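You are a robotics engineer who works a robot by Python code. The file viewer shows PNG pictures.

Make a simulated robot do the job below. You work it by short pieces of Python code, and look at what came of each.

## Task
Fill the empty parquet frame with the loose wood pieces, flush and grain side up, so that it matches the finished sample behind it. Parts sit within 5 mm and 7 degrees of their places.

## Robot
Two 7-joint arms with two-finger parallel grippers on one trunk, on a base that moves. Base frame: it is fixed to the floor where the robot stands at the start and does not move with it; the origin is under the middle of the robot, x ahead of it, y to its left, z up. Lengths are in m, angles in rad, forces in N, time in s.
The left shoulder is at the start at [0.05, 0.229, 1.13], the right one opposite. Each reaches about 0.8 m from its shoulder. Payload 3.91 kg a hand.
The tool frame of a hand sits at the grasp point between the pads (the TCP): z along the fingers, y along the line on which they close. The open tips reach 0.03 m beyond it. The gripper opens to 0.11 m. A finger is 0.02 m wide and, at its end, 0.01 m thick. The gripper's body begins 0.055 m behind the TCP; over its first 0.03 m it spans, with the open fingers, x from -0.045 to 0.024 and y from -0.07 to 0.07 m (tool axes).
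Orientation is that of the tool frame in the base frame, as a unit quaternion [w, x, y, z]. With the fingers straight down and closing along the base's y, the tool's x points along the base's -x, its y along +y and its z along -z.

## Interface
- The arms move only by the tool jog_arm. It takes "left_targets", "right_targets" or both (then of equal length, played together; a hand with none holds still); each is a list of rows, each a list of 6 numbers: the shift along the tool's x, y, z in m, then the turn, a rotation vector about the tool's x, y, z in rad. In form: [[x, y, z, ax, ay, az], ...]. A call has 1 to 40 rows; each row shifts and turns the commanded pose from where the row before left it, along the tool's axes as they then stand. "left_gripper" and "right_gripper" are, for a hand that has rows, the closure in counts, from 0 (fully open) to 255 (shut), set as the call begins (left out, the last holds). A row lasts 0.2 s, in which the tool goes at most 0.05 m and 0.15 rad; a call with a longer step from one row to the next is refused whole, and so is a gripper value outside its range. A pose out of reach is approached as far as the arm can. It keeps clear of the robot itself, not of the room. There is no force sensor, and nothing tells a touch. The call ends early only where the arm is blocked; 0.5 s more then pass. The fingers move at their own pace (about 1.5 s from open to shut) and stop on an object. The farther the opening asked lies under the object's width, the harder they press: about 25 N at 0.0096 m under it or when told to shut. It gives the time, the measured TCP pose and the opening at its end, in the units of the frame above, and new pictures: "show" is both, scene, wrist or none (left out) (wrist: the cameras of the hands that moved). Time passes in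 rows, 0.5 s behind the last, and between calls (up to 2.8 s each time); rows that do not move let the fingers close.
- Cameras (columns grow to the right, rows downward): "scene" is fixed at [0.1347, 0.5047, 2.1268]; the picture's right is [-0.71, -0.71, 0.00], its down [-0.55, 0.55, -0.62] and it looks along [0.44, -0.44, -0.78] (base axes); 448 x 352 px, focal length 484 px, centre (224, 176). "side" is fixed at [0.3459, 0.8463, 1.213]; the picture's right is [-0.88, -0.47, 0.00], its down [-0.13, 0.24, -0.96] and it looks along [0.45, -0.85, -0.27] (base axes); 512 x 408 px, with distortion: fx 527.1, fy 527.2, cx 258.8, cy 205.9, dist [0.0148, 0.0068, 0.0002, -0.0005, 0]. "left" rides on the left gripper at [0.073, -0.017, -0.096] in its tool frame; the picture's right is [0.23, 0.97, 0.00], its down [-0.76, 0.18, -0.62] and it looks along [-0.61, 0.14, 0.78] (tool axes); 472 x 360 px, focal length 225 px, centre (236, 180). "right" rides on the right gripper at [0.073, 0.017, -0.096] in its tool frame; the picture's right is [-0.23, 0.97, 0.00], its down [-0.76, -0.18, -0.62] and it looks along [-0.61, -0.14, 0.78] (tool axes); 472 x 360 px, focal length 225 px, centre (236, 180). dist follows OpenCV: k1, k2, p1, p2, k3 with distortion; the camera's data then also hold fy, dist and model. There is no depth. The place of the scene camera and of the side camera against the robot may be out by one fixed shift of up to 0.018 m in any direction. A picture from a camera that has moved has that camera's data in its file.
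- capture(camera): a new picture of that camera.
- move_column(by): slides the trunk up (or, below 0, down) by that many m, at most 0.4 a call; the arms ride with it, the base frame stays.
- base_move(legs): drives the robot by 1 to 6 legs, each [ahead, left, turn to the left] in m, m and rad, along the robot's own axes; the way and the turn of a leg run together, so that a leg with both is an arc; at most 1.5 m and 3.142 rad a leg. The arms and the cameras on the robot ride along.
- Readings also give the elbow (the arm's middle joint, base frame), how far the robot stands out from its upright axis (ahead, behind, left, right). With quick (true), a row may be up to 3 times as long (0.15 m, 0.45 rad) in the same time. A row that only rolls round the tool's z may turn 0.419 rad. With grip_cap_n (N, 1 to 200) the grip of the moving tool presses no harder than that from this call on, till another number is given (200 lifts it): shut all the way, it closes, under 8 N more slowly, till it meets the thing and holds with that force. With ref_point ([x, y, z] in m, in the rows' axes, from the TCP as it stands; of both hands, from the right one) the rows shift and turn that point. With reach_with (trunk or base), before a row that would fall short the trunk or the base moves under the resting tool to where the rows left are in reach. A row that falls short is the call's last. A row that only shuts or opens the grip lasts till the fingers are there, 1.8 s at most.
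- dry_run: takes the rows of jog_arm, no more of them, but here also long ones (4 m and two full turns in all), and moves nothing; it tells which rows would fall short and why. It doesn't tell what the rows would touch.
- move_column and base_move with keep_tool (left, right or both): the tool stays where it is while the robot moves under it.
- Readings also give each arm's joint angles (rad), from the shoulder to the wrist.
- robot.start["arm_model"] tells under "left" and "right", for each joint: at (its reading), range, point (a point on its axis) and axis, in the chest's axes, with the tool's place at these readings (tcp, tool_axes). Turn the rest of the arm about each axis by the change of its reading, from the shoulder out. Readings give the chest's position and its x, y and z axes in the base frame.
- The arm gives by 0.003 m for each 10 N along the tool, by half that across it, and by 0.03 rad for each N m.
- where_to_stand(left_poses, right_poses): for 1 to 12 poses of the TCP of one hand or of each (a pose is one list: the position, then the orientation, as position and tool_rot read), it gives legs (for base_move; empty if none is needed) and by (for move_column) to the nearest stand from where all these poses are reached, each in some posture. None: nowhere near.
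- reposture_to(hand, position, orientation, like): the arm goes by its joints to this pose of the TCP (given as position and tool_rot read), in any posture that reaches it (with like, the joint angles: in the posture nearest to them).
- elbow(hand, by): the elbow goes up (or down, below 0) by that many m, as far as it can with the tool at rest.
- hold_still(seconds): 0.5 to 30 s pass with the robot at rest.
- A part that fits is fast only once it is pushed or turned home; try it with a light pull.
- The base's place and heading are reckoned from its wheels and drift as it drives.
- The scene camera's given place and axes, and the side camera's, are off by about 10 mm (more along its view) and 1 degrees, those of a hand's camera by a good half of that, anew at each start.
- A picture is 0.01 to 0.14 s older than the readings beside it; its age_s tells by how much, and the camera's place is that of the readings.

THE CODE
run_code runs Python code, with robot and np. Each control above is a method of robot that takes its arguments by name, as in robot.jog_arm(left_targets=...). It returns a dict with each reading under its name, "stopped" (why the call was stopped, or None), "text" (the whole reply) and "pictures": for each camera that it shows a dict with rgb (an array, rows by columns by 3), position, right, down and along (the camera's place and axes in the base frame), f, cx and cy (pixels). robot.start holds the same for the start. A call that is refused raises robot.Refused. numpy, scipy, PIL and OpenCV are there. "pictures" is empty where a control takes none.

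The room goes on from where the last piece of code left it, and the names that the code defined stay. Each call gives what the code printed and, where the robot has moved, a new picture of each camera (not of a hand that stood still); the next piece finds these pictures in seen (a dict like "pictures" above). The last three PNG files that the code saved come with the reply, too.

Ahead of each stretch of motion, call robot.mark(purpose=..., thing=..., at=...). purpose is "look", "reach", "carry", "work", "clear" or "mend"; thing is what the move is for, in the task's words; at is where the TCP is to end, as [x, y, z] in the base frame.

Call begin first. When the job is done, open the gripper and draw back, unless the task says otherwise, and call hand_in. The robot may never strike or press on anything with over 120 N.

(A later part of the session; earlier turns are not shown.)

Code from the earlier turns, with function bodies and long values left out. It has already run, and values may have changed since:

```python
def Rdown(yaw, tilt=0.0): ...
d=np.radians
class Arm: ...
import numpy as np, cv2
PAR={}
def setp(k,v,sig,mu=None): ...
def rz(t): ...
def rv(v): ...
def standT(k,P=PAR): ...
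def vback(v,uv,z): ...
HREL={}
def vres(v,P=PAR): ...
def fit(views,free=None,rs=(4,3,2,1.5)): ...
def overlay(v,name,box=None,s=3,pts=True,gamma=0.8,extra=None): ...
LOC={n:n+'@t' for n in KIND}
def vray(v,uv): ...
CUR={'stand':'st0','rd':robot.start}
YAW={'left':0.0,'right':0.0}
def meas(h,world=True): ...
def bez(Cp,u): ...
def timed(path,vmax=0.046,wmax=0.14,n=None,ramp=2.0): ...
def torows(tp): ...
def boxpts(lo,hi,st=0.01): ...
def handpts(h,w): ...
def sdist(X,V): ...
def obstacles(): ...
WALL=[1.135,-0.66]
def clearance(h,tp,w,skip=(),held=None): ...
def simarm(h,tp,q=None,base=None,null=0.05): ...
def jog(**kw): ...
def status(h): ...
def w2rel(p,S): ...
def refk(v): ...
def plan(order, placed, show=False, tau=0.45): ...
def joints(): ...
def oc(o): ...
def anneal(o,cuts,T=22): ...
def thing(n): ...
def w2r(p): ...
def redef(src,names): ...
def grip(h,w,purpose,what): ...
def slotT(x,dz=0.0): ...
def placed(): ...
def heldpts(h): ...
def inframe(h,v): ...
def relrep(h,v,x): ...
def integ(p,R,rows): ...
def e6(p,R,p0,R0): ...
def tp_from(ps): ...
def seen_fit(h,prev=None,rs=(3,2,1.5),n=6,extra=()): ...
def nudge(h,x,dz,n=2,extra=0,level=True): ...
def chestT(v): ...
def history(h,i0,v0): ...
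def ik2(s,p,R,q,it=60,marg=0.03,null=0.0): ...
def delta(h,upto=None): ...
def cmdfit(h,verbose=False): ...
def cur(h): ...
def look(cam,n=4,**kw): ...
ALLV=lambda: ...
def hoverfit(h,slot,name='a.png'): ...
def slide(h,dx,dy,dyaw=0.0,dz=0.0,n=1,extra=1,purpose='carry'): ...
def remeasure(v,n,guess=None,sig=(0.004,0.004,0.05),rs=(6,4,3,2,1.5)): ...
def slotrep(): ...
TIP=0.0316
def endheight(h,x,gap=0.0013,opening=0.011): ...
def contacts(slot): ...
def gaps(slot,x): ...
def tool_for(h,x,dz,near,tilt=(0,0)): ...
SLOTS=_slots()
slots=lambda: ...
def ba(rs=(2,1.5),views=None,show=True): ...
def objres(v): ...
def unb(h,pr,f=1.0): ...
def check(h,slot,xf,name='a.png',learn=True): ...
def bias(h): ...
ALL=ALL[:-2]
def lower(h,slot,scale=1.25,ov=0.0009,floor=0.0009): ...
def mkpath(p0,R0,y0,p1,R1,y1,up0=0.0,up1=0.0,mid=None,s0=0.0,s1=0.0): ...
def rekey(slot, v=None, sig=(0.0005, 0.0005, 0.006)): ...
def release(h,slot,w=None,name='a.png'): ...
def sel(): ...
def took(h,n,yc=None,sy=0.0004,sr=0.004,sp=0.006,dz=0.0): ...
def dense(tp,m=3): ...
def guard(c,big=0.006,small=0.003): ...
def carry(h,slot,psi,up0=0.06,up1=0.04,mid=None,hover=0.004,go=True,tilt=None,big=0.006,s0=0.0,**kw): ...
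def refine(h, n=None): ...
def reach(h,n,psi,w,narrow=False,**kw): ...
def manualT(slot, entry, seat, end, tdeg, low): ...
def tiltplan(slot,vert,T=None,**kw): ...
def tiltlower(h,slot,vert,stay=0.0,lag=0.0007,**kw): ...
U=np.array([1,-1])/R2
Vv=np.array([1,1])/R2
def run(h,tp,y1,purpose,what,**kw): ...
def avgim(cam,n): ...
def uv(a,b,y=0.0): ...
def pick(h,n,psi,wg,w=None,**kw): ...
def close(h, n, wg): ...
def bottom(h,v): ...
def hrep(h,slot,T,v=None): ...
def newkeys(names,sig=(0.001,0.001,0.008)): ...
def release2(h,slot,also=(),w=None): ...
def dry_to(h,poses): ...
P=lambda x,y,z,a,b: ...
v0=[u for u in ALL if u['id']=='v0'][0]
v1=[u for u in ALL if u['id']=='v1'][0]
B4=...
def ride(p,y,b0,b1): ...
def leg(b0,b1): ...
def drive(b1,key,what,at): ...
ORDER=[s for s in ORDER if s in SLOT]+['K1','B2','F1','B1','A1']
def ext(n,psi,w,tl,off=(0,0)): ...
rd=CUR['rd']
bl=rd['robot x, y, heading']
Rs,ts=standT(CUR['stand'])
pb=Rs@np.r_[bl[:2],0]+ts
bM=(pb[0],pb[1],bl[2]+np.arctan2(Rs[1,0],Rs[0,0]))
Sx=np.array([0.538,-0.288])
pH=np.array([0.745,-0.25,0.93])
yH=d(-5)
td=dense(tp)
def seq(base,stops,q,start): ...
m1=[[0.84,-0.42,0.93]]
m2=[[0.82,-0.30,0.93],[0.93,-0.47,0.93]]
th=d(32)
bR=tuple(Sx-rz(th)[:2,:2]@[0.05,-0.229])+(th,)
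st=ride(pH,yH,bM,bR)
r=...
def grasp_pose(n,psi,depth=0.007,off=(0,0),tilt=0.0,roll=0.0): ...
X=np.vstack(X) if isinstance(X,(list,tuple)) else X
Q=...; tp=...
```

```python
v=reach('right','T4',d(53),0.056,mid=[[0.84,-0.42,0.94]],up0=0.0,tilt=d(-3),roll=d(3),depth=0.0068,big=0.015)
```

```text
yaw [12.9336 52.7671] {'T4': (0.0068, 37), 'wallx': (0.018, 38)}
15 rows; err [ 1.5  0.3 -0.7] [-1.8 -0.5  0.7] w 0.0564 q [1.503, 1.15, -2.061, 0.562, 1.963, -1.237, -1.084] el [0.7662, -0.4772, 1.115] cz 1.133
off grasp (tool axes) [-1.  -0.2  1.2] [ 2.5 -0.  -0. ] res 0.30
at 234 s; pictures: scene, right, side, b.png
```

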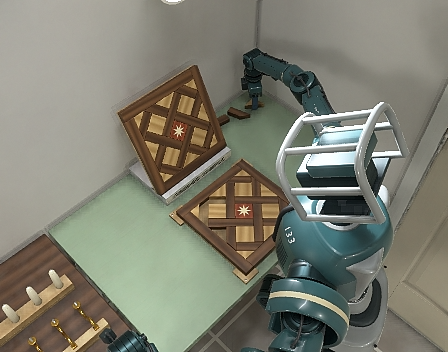

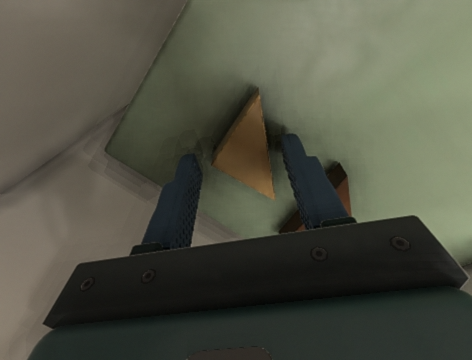

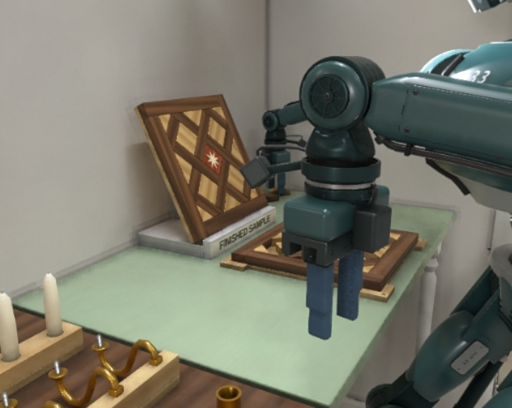

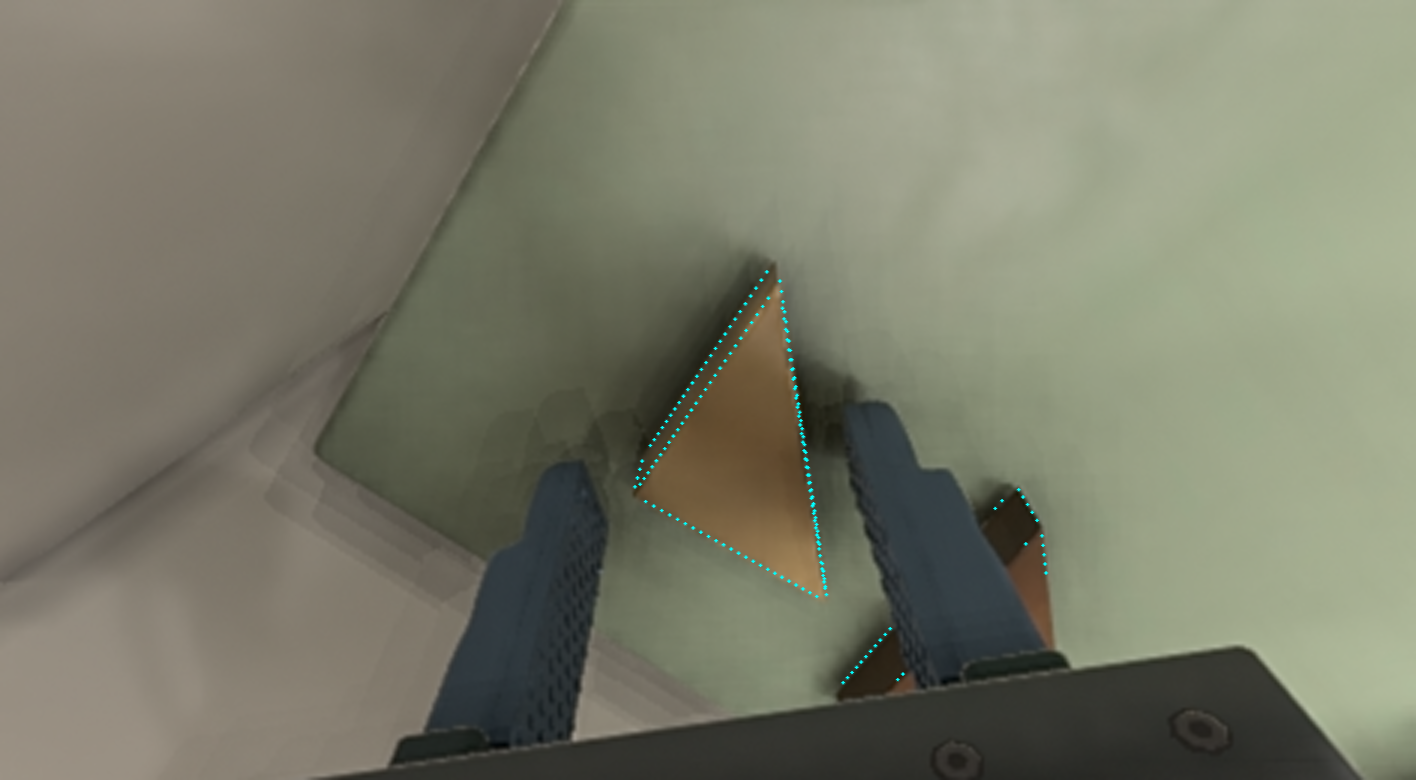

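```python
u=ALL[-1]
def plane2(v,pxs):
    o=vray(v,pxs[0])[0]; a=np.mean([np.arctan2(*vray(v,p)[1][1::-1]) for p in pxs]); print([round(float(np.degrees(np.arctan2(*vray(v,p)[1][1::-1]))),2) for p in pxs],np.round(o,3)); return o[:2],np.array([np.cos(a),np.sin(a)])
def inter(a,b):
    s=np.linalg.solve(np.c_[a[1],-b[1]],b[0]-a[0]); return a[0]+a[1]*s[0]
A=plane2(u,[(0,194),(40,167),(90,131),(127,105)])
def darkcol(im,row,c0,c1):
    g=im[row-2:row+3,c0:c1].mean((0,2)); i=g[1:-1].argmin()+1; return c0+i+0.5*(g[i-1]-g[i+1])/(g[i-1]-2*g[i]+g[i+1])
Bs=plane2(v0,[(darkcol(v0['rgb'],r_,248,266),r_) for r_ in(10,30,50,70)]); Cs=plane2(v1,[(darkcol(v1['rgb'],r_,260,276),r_) for r_ in(10,40,70,100)])
print(inter(A,Bs),inter(A,Cs),inter(Bs,Cs),np.array(vback(u,(105.3,151),0.8003)).ravel())
v=close('right','T4',0.030)
```

```text
[-19.15, -18.95, -19.04, -18.96] [ 0.987 -0.609  0.945]
[-49.77, -49.81, -49.85, -49.87] [0.151 0.501 2.114]
[-62.58, -62.61, -62.61, -62.62] [0.348 0.852 1.209]
[ 1.1289 -0.6576] [ 1.131  -0.6583] [ 1.1334 -0.6629] [ 1.119  -0.6366  0.8003]
piece refit [ 0.9 -0.4  5.1]
t 234.7 w 0.0379 [1.0507, -0.5611, 0.8419]
in hand [ 0.0008 -0.      0.0242 -0.0009 -0.0016  0.0012] from [ 0.0007 -0.0001  0.0241] +- [0.0003 0.0001 0.0004 0.0038 0.0054 0.0031]
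res 0.14
at 235 s; pictures: scene, right, side, b.png
```

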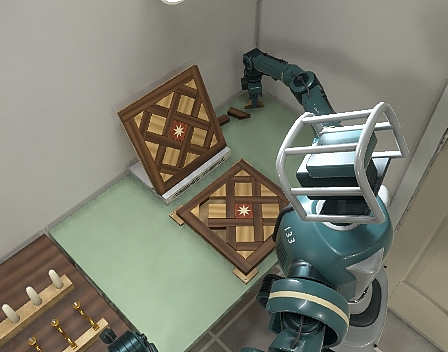

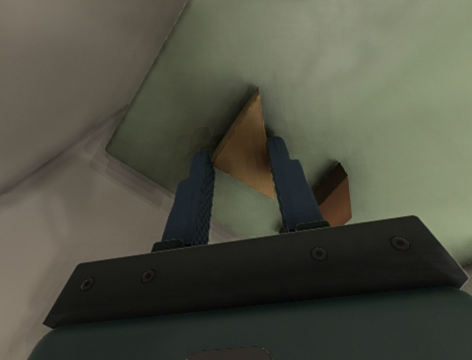

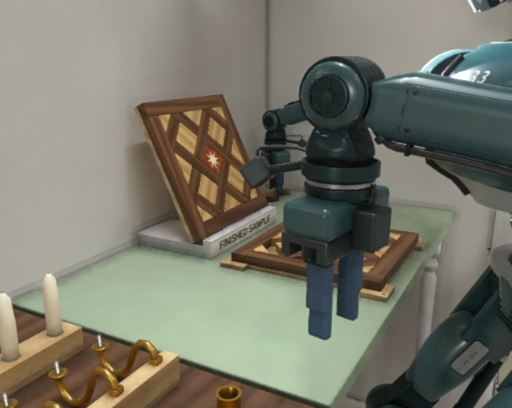

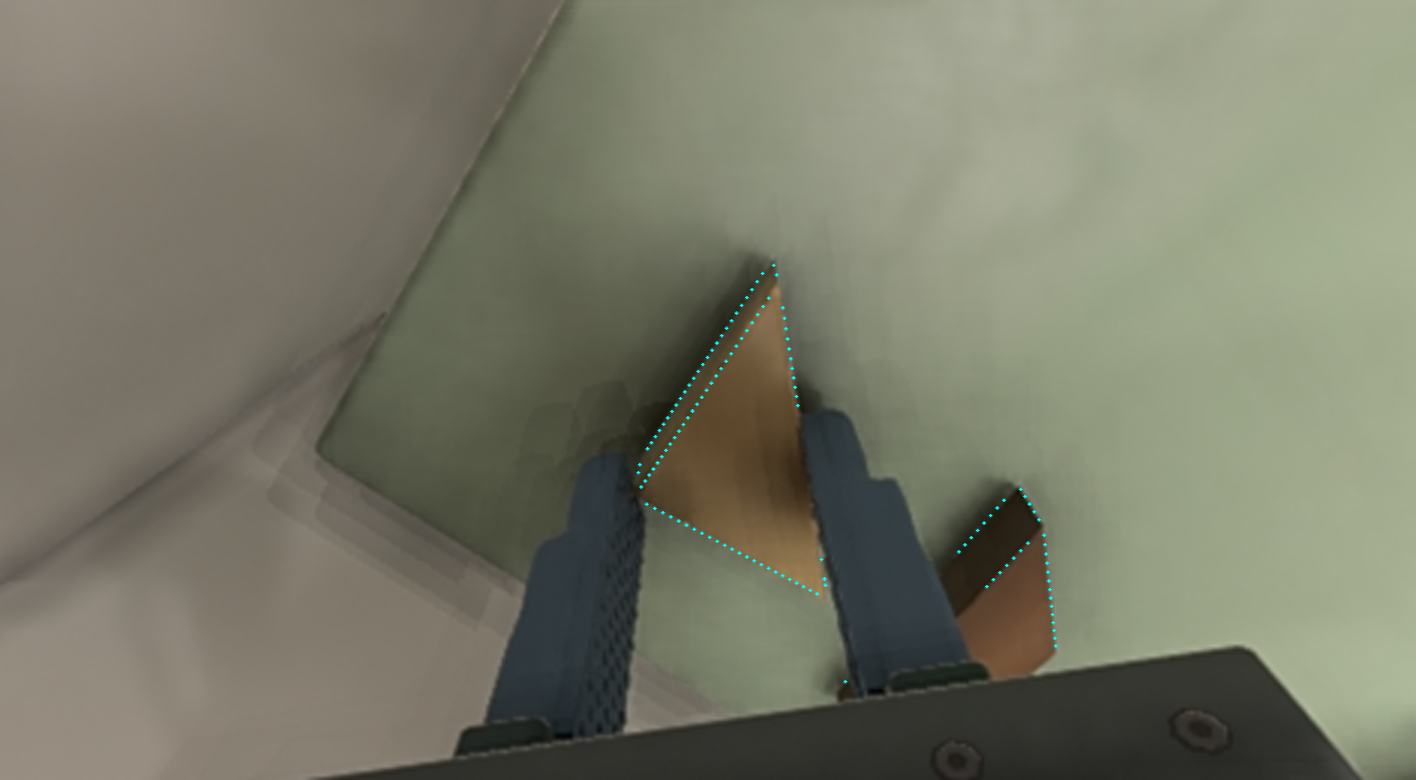

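```python
WALL[0]=1.129; WALL[1]=-0.657
T=manualT('F1',[-0.8,2.6,3],[-0.9,-0.7,3],[-0.8,-0.4,3],np.array([0,5.0]),2.2)
mid=[[0.84,-0.42,0.93]]
tp=carry('right','F1',d(0),tilt=0,T=T,go=False,mid=mid); Q=simarm('right',tp,null=0.0); print(np.round(Q[:,9],3),np.round(Q[-1],2),Q[:,3].max())
if Q[:,9].min()>-0.575:
    r=carry('right','F1',d(0),tilt=0,T=T,big=0.009,mid=mid)
    if r is not None and not r['stopped']:
        k0=LOC['T4']; k=k0+'b'; HREL[k]=HREL[k0]; setp(k,PAR[k0],[0.0007,0.0004,0.0008,0.008,0.008,0.004]); LOC['T4']=k
        v=hoverfit('right','F1'); refine('right'); hrep('right','F1',T); objres(v); print(PAR[v['id']],PAR[k0])
```

```text
corner heights [ 1.2 -2.2  1.2]
   x1 {'G1': [2.6, 3.4], 'B2': [3.4, 3.5], 'w1': [-1.7, -1.5]}
   x2 {'G1': [0.4, 1.1], 'B2': [1.0, 1.1], 'w1': [1.6, 1.8]}
   xf {'G1': [0.5, 1.3], 'B2': [1.3, 1.4], 'w1': [1.3, 1.5]}
yaw [52.7671  0.1688] {'L4': (0.01, 48), 'S4': (0.01, 48), 'wallx': (0.0113, 0), 'frame1': (0.0123, 48)}
[-0.476 -0.479 -0.496 -0.527 -0.546 -0.557 -0.562 -0.564 -0.561 -0.555 -0.542 -0.523 -0.495 -0.458 -0.413 -0.367 -0.342 -0.34 ] [ 1.78  0.67 -2.05  2.19  1.52 -1.09  1.95  0.    0.82 -0.34  1.18] 2.27653686686985
yaw [52.7671  0.1688] {'L4': (0.01, 48), 'S4': (0.01, 48), 'wallx': (0.0113, 0), 'frame1': (0.0123, 48)}
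17 rows; err [-0.1 -0.5  2.6] [-2.5 -1.7 -1.1] w 0.0379 q [1.724, 0.693, -1.984, 2.19, 1.503, -1.148, 1.948] el [0.8197, -0.345, 1.1624] cz 1.1316
in hand [ 0.0008 -0.0002  0.0241 -0.006  -0.0098  0.    ] res held 0.24 rest 0.40
[[ 0.1 -0.6  0.3 -1.  -0.8 -2. ]]
G3 [ 1.1 -0.8 -4. ]; F3 [ 0.6 -0.3 -2. ]; B0 [ 0.4 -0.5 -0.2]; K3 [ 1.6 -0.5  3.8]; G2 [ 1.1 -1.1 -4. ]; A0 [ 0.7 -0.3  4.9]; K0 [ 0.  -1.3  2.2]; G0 [ 0.3 -1.3 -0.1]; C [ 0.9 -1.4  6.1]; A3 [ 1.8  0.3 -9. ]; B3 [ 0.2 -1.6 -6.3]; G1 [ 0.1 -0.4 19.2]; K2 [ 0.5 -1.3  6.1]; F2 [ 0.9 -1.5 -0.8]; A2 [-0.7 -0.7  5.5]; F0 [ 0.1 -0.4  4. ]; K1 [-0.1 -0.7  3.8]; B2 [-0.8 -1.7 -2.9]
bottom off entry [ 0.17 -1.23 -0.94] U,V [ 0.99 -0.75] corner heights [7.8 4.7 8.5] {'G1': [1.6, 2.5], 'B2': [3.1, 3.4], 'w1': [-0.4, -0.3]}
edge misfit px: G2 41 0.40; C 7 0.18; B3 15 2.02; G1 17 0.43; K2 38 0.24; F2 10 2.34; A2 32 0.44; K1 11 0.12; B2 51 0.13
[ 0.     -0.0005 -0.0011  0.0008  0.0004  0.0011] [ 0.0008 -0.      0.0242 -0.0009 -0.0016  0.0012]
at 239 s; pictures: scene, right, side, a.png
```

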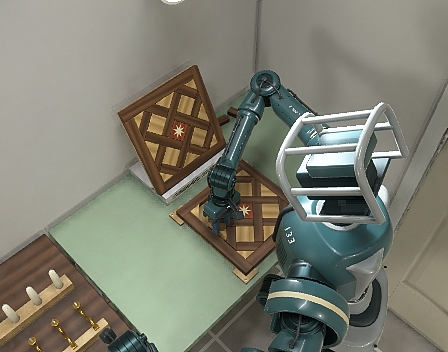

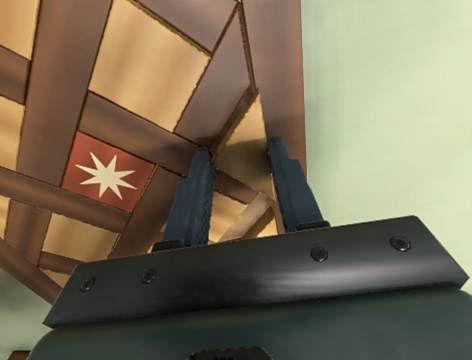

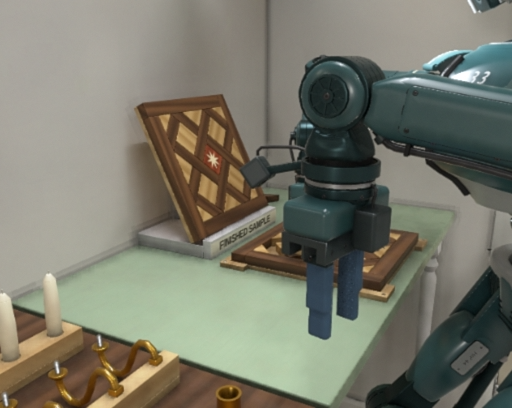

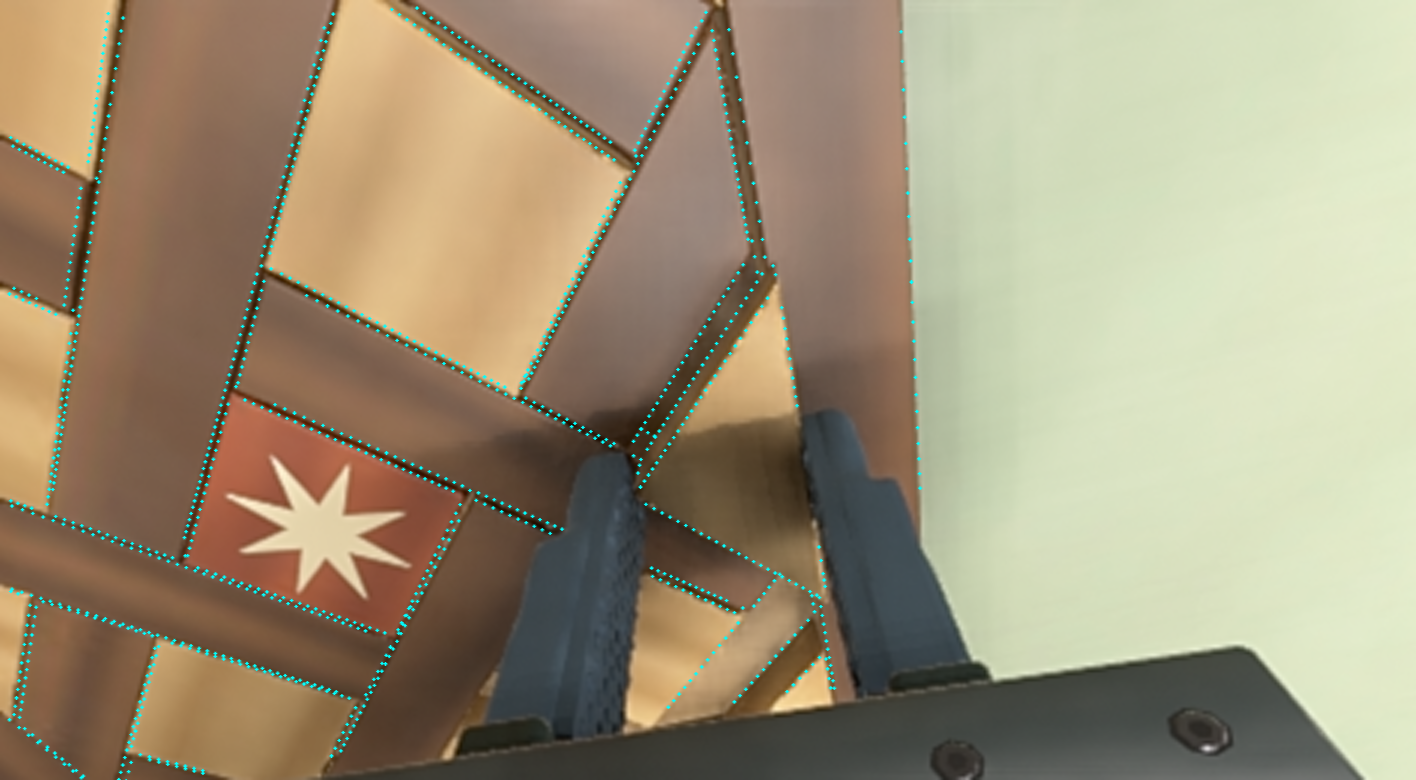

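```python
T=manualT('F1',[-1.1,2.8,2],[-1.2,-0.7,2],[-1.1,-0.4,2],np.array([0,5.0]),2.2)
xf=tiltlower('right','F1',0,lag=0.0001,T=T); e=check('right','F1',xf)
```

```text
corner heights [ 1.2 -2.2  1.2]
   x1 {'G1': [2.9, 3.8], 'B2': [3.8, 4.1], 'w1': [-1.9, -1.7]}
   x2 {'G1': [0.5, 1.4], 'B2': [1.3, 1.5], 'w1': [1.6, 1.8]}
   xf {'G1': [0.6, 1.6], 'B2': [1.5, 1.8], 'w1': [1.3, 1.5]}
end height 0.0098
10 rows; err [ 1.3 -0.7  0.6] [-1.9 -0.2  1.4] w 0.0379 q [1.698, 0.614, -1.997, 2.119, 1.539, -1.203, 1.946] el [0.8225, -0.3205, 1.1582] cz 1.1316
res held 0.30 rest 0.34
piece off target mm/mrad [ 0.29  0.47 -1.25] above floor 10.30 tilt [-1.2  4.1]
[[ 0.1  0.4  0.5 -3.9 -1.5 -0.9]]
{'G1': [0.7, 1.7], 'B2': [2.1, 2.3], 'w1': [0.9, 1.0]}
at 241 s; pictures: scene, right, side, a.png
```

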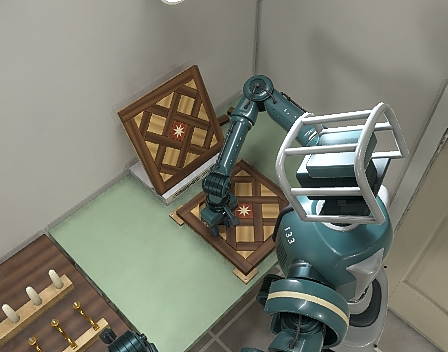

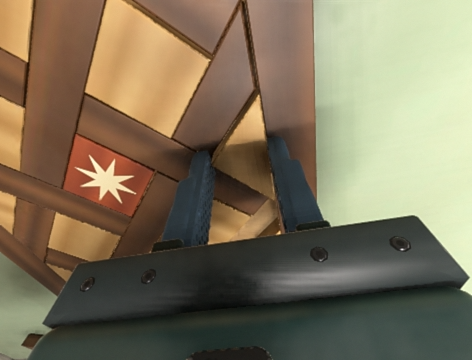

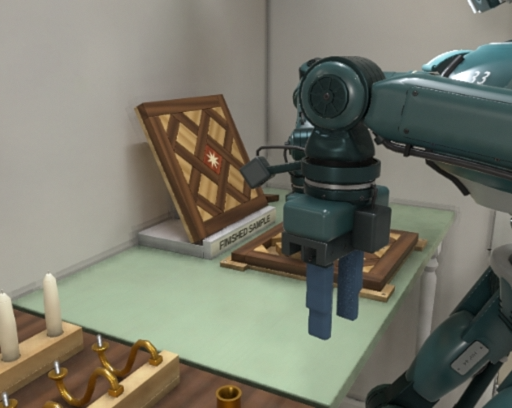

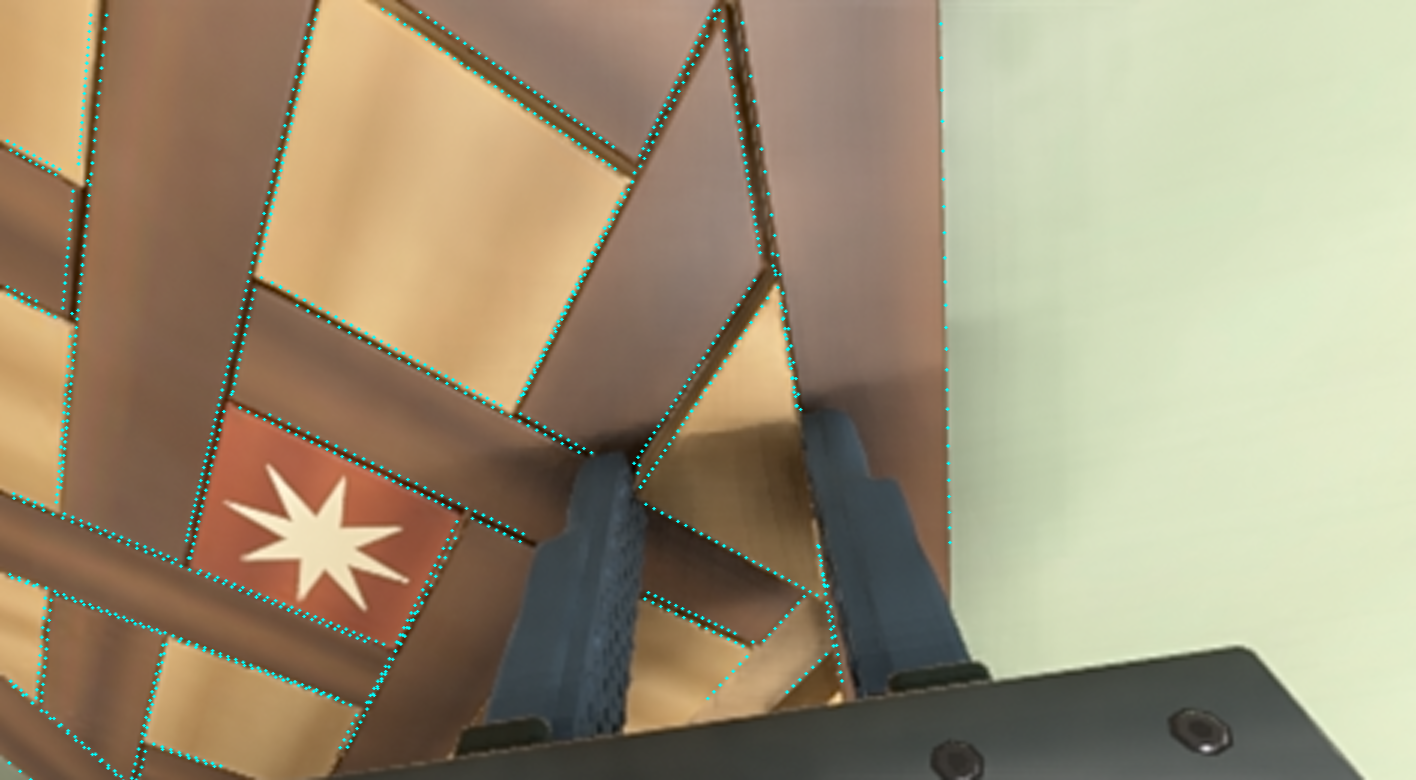

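```python
v=release2('right','F1',also=('K1',))
out,_=plan(ORDER,placed()); print({k:round(float(out[k][2]),2) for k in out})
for s in('B1','A1'): print(s,gaps(s,SLOTS[s][1]),np.round((out[s][1]-SLOTS[s][1])*1000,1))
mid=[[0.80,-0.30,0.93],[0.93,-0.47,0.93]]
X=handpts('right',0.048); X=np.vstack(X) if isinstance(X,(list,tuple)) else X
for tl,ro,oy in((0,3,-0.002),(4,3,-0.002),(4,4,-0.002),(4,4,-0.003)):
    tp=reach('right','S8',d(80.7),None,mid=mid,tilt=d(tl),roll=d(ro),off=(-0.002,oy),depth=0.0065,go=False); Q=simarm('right',tp,null=0.0); td=dense(tp)
    W=np.vstack([X@td[1][i].as_matrix().T+td[0][i] for i in range(len(td[0]))])
    print(tl,ro,len(tp[0]),np.round(Q[-1],2),'elbow y %.3f'%Q[:,9].min(),'xmax %.4f'%W[:,0].max())
```

```text
t 241.2 w 0.0479 [0.7235, -0.0582, 0.8614]
F1 moved on release [-0.09 -0.33  0.53]
edge misfit px: G2 44 0.30; C 9 0.34; B3 15 2.16; G1 30 0.17; K2 46 0.26; F2 22 2.20; A2 34 0.34; K1 5 0.08; B2 58 0.17; F1 29 0.38
G3 [ 1.1 -0.8 -4. ]; F3 [ 0.6 -0.3 -2. ]; B0 [ 0.4 -0.5 -0.2]; K3 [ 1.6 -0.5  3.8]; G2 [ 1.1 -1.1 -4. ]; A0 [ 0.7 -0.3  4.9]; K0 [ 0.  -1.3  2.2]; G0 [ 0.3 -1.3 -0.1]; C [ 0.9 -1.4  6.1]; A3 [ 1.8  0.3 -9. ]; B3 [ 0.2 -1.6 -6.3]; G1 [ 0.4 -0.6 19.4]; K2 [ 0.5 -1.3  6.1]; F2 [ 0.9 -1.5 -0.8]; A2 [-0.7 -0.7  5.5]; F0 [ 0.1 -0.4  4. ]; K1 [ 0.  -0.4  3.8]; B2 [ 0.1 -2.  -2.5]; F1 [-0.9 -0.3  1.3]
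{'B1': 0.83, 'A1': 0.83}
B1 {'G0': [1.7, 1.7], 'F0': [1.2, 1.4], 'K1': [0.6, 0.8], 'w0': [1.0, 1.0], 'w4': [1.7, 1.7]} [ 0.5 -0.7 -3.4]
A1 {'G1': [0.8, 1.4], 'K1': [1.2, 1.4], 'F1': [2.5, 2.5], 'w0': [1.2, 1.2], 'w1': [1.0, 1.0], 'w4': [1.0, 1.0]} [ 0.  -0.1 -0.9]
yaw [ 0.1688 80.6428] {'wallx': (0.0065, 44), 'S8': (0.0069, 44)}
0 3 18 [ 1.64  1.09 -2.09  0.96  1.85 -1.17 -1.13  0.    0.78 -0.46  1.13] elbow y -0.547 xmax 1.1225
yaw [ 0.1688 80.6428] {'S8': (0.0069, 43), 'wallx': (0.0076, 44)}
4 3 18 [ 1.64  1.12 -2.1   0.95  1.93 -1.14 -1.18  0.    0.77 -0.47  1.13] elbow y -0.552 xmax 1.1214
yaw [ 0.1688 80.6428] {'S8': (0.0067, 43), 'wallx': (0.0091, 43)}
4 4 18 [ 1.65  1.13 -2.1   0.98  1.91 -1.12 -1.16  0.    0.77 -0.47  1.13] elbow y -0.552 xmax 1.1199
yaw [ 0.1688 80.6428] {'S8': (0.0057, 44), 'wallx': (0.0101, 44)}
4 4 18 [ 1.65  1.14 -2.1   0.99  1.91 -1.12 -1.16  0.    0.77 -0.47  1.13] elbow y -0.552 xmax 1.1189
at 241 s; pictures: scene, right, side, a.png
```

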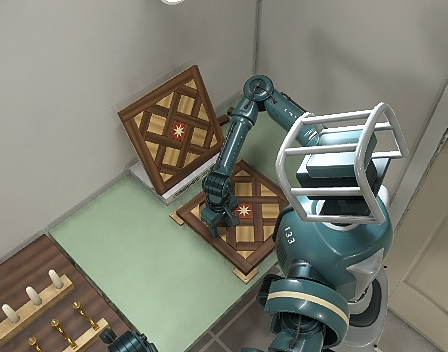

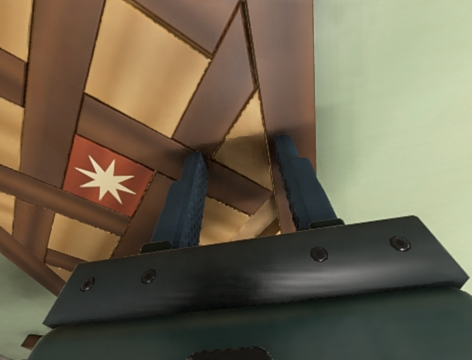

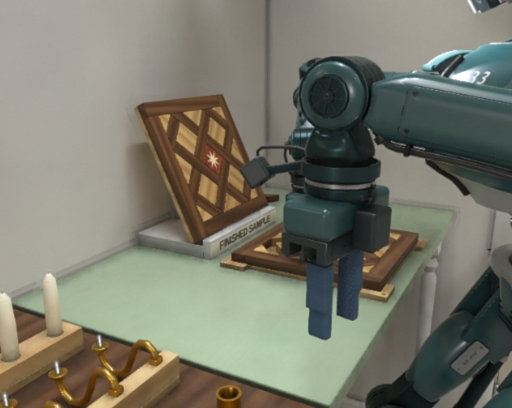

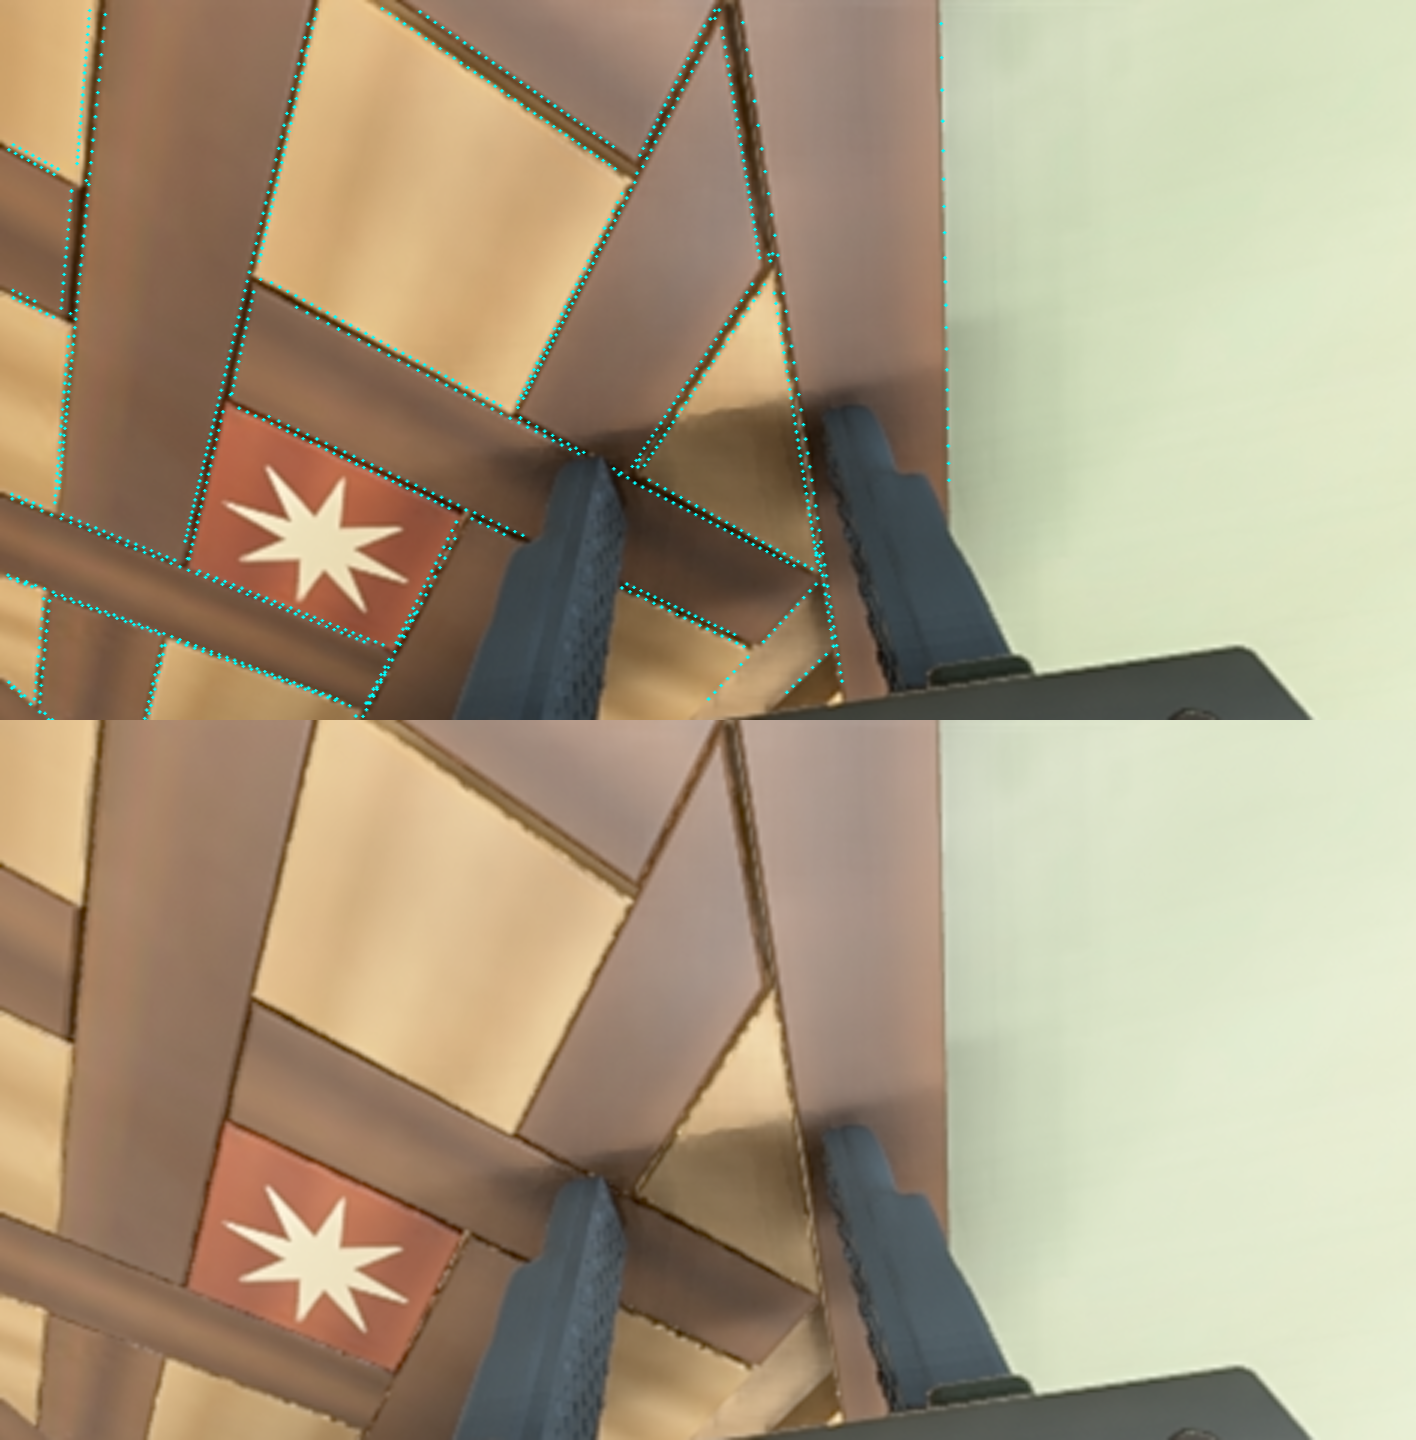

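```python
v=reach('right','S8',d(80.7),None,mid=mid,tilt=d(2),roll=d(4),off=(-0.002,-0.002),depth=0.0065,big=0.007)
```

```text
yaw [ 0.1688 80.6428] {'S8': (0.0067, 44), 'wallx': (0.0086, 44)}
17 rows; err [-1.5 -1.2 -0.2] [ 1.8 -1.4  3.2] w 0.0479 q [1.625, 1.129, -2.061, 0.991, 1.847, -1.14, -1.129] el [0.7715, -0.4707, 1.1309] cz 1.1312
off grasp (tool axes) [1.  0.7 0.4] [ 0.9 -2.  -1.4] res 0.24
at 245 s; pictures: scene, right, side, b.png
```

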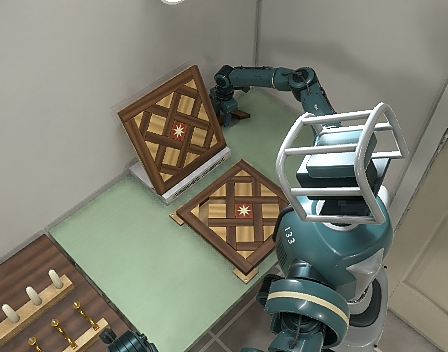

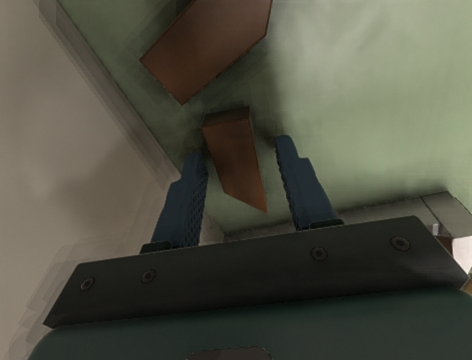

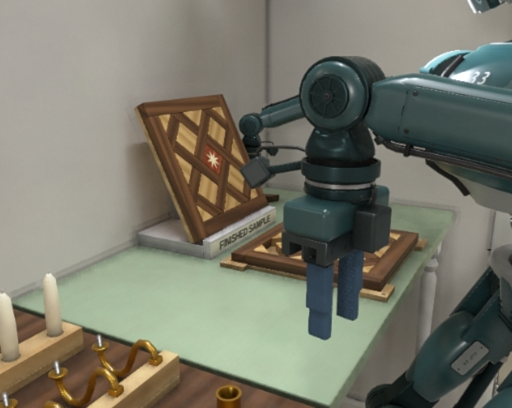

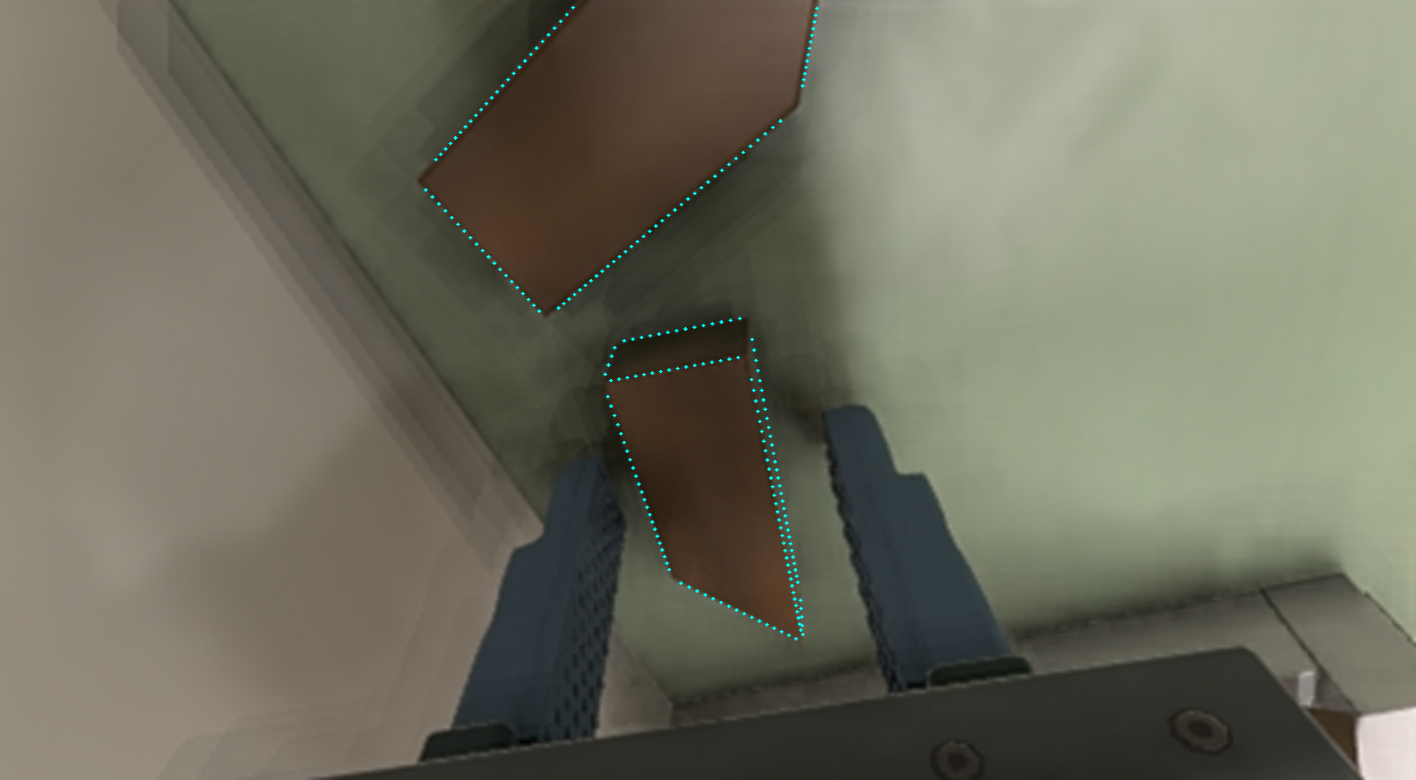

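```python
v=close('right','S8',0.020)
w=CUR['rd']['right_width']
T=manualT('B1',uv(1.8,0.8,-2),uv(-0.6,-0.6,-2),uv(0.4,-0.6,-2),6.5*U[:2]+2.1*Vv[:2],2.2)
mid=[[0.93,-0.47,0.93],[0.80,-0.31,0.93]]
tp=carry('right','B1',d(45),tilt=0,T=T,go=False,mid=mid); Q=simarm('right',tp,null=0.0); print(np.round(Q[:,9],3),np.round(Q[-1],2),Q[:,3].max()); td=dense(tp)
X=handpts('right',w); X=np.vstack(X) if isinstance(X,(list,tuple)) else X; print([round(float((X@td[1][i].as_matrix().T+td[0][i])[:,0].max()),4) for i in range(14)])
```

```text
piece refit [-0.  -0.   0.3]
t 245.8 w 0.0285 [1.0641, -0.4061, 0.8426]
in hand [ 0.0017  0.      0.0251 -0.0012 -0.0022  0.0021] from [ 0.0009 -0.      0.0248] +- [0.0003 0.0002 0.0005 0.004  0.0051 0.0034]
res 0.31
corner heights [-2.2  1.1  3.1  0.9]
   x1 {'G0': [2.5, 2.5], 'F0': [-0.7, -0.3], 'K1': [2.3, 2.6], 'w0': [-0.9, -0.9], 'w4': [0.9, 0.9]}
   x2 {'G0': [1.1, 1.1], 'F0': [1.7, 2.1], 'K1': [-0.1, 0.2], 'w0': [1.8, 1.7], 'w4': [2.3, 2.3]}
   xf {'G0': [1.1, 1.1], 'F0': [0.7, 1.1], 'K1': [0.9, 1.2], 'w0': [1.1, 1.0], 'w4': [2.3, 2.3]}
yaw [80.6428 44.8038] {'panel': (0.0081, 14), 'wallx': (0.0089, 1), 'L1': (0.0095, 39), 'Q3': (0.0095, 39), 'T3': (0.0116, 39), 'frame0': (0.012, 39), 'frame4': (0.0123, 39), 'S5': (0.016, 5)}
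[-0.469 -0.471 -0.481 -0.512 -0.537 -0.552 -0.558 -0.558 -0.55  -0.532 -0.504 -0.466 -0.423 -0.404 -0.402] [ 1.79  0.88 -2.07  2.15  1.38 -1.28  0.97  0.    0.8  -0.4   1.17] 2.241705044791875
[1.1201, 1.1201, 1.1201, 1.1201, 1.1187, 1.1172, 1.1158, 1.1058, 1.0958, 1.0857, 1.0733, 1.0608, 1.0484, 1.0366]
at 246 s; pictures: scene, right, side, b.png
```

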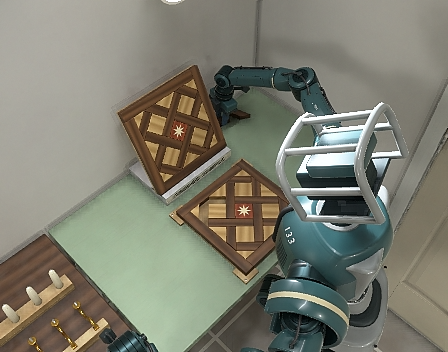

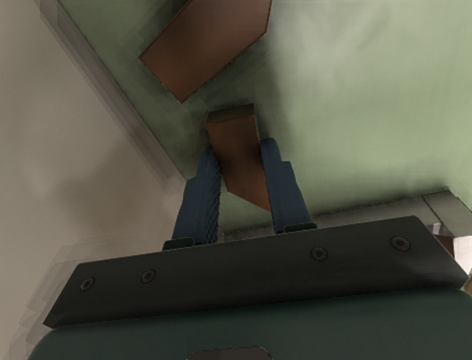

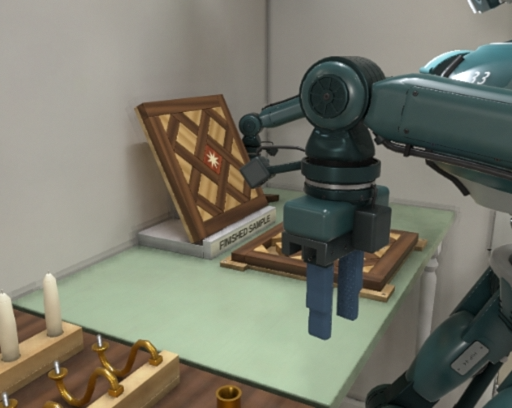

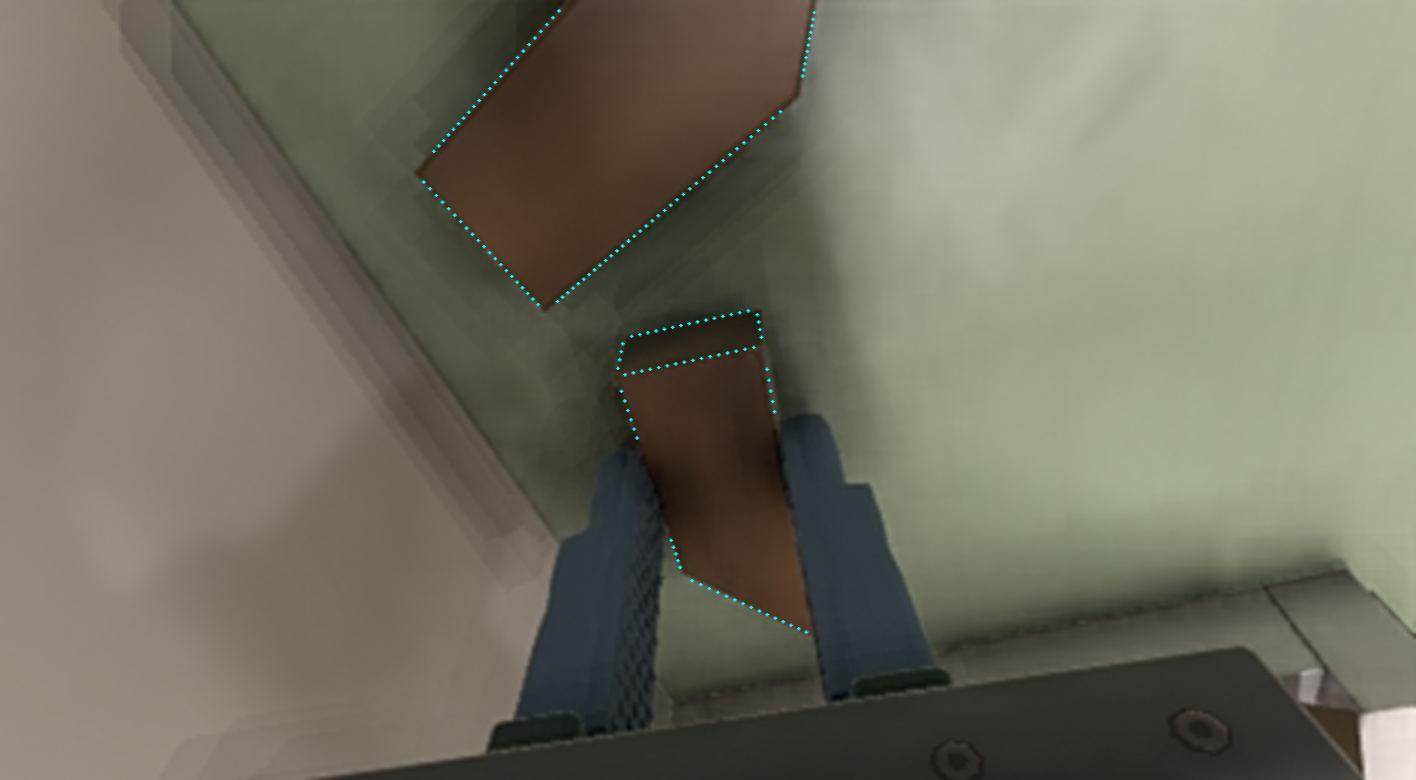

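```python
best=None
for mid in([[0.90,-0.50,0.93],[0.76,-0.35,0.93]],[[0.88,-0.52,0.94],[0.75,-0.37,0.93]],[[0.86,-0.54,0.94],[0.74,-0.38,0.93]]):
    tp=carry('right','B1',d(45),tilt=0,T=T,go=False,mid=mid); Q=simarm('right',tp,null=0.0); td=dense(tp); c=clearance('right',td,w,skip=['S8'],held=heldpts('right'))
    print(len(tp[0]),'elbow',Q[:,9].min(),Q[:,3].max(),c.get('panel'),c.get('stand'))
    if best is None and 'panel' not in c and 'stand' not in c and Q[:,9].min()>-0.578: best=mid
print(best)
if best:
    r=carry('right','B1',d(45),tilt=0,T=T,big=0.007,mid=best)
    if r is not None and not r['stopped']:
        k0=LOC['S8']; k=k0+'b'; HREL[k]=HREL[k0]; setp(k,PAR[k0],[0.0007,0.0003,0.0007,0.006,0.007,0.004]); LOC['S8']=k
        v=hoverfit('right','B1'); refine('right'); hrep('right','B1',T); objres(v); print(PAR[v['id']],PAR[k0])
```

```text
yaw [80.6428 44.8038] {'wallx': (0.0089, 0), 'L1': (0.0098, 39), 'Q3': (0.0098, 39), 'T3': (0.0117, 39), 'frame0': (0.0123, 39), 'frame4': (0.0126, 39), 'S5': (0.0156, 4)}
15 elbow -0.5719770924507047 2.300113750089402 None None
yaw [80.6428 44.8038] {'wallx': (0.0089, 0), 'L1': (0.01, 39), 'Q3': (0.01, 39), 'T3': (0.0119, 39), 'frame0': (0.0124, 39), 'frame4': (0.0128, 39), 'S5': (0.0153, 4)}
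15 elbow -0.5779793364435581 2.321792418226004 None None
yaw [80.6428 44.8038] {'wallx': (0.0089, 0), 'L1': (0.0096, 42), 'Q3': (0.0096, 42), 'T3': (0.0116, 42), 'frame0': (0.0121, 42), 'frame4': (0.0124, 42), 'S5': (0.0151, 4)}
16 elbow -0.5828194126577451 2.338652126367209 None None
[[0.9, -0.5, 0.93], [0.76, -0.35, 0.93]]
yaw [80.6428 44.8038] {'wallx': (0.0089, 0), 'L1': (0.0098, 39), 'Q3': (0.0098, 39), 'T3': (0.0117, 39), 'frame0': (0.0123, 39), 'frame4': (0.0126, 39), 'S5': (0.0156, 4)}
14 rows; err [0.1 0.7 1.6] [2.6 1.2 4.3] w 0.0285 q [1.773, 0.878, -2.051, 2.14, 1.375, -1.278, 0.965] el [0.8035, -0.3988, 1.1682] cz 1.1351
in hand [ 0.0018 -0.0001  0.025  -0.0034 -0.0034  0.0025] res held 0.33 rest 0.34
[[-0.3  0.9  0.1  4.   3.1  2. ]]
G3 [ 1.2 -0.7 -4.2]; F3 [ 0.6 -0.3 -2. ]; B0 [ 0.4 -0.5 -0.2]; K3 [ 1.6 -0.5  3.8]; G2 [ 1.1 -1.1 -4. ]; A0 [ 0.8 -0.4  4. ]; K0 [ 0.  -1.3  1.5]; G0 [ 0.2 -1.1 -2.4]; C [ 0.9 -1.4  7.8]; A3 [ 1.8  0.3 -9. ]; B3 [ 0.2 -1.6 -6.3]; G1 [ 0.3 -0.4 22.2]; K2 [ 0.5 -1.3  6.1]; F2 [ 0.9 -1.5 -0.8]; A2 [-0.7 -0.7  5.5]; F0 [ 0.  -0.4  2.7]; K1 [-0.1 -0.6  2.8]; B2 [ 0.3 -1.9 -0.2]; F1 [-1.  -0.4  1.6]
bottom off entry [-0.7   1.2   3.95] U,V [-1.34  0.35] corner heights [4.5 7.5 9.7 7.7] {'G0': [2.8, 2.7], 'F0': [0.8, 0.9], 'K1': [1.1, 1.2], 'w0': [-0.1, -0.0], 'w4': [0.6, 0.6]}
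edge misfit px: G3 6 0.39; A0 5 1.43; K0 28 0.30; G0 70 0.52; C 43 0.66; G1 60 0.13; F0 17 0.46; K1 39 0.13; B2 23 0.29; F1 40 0.46
[-0.0006 -0.0001 -0.0016  0.0009  0.0008 -0.0006] [ 0.0017  0.      0.0251 -0.0012 -0.0022  0.0021]
at 249 s; pictures: scene, right, side, a.png
```

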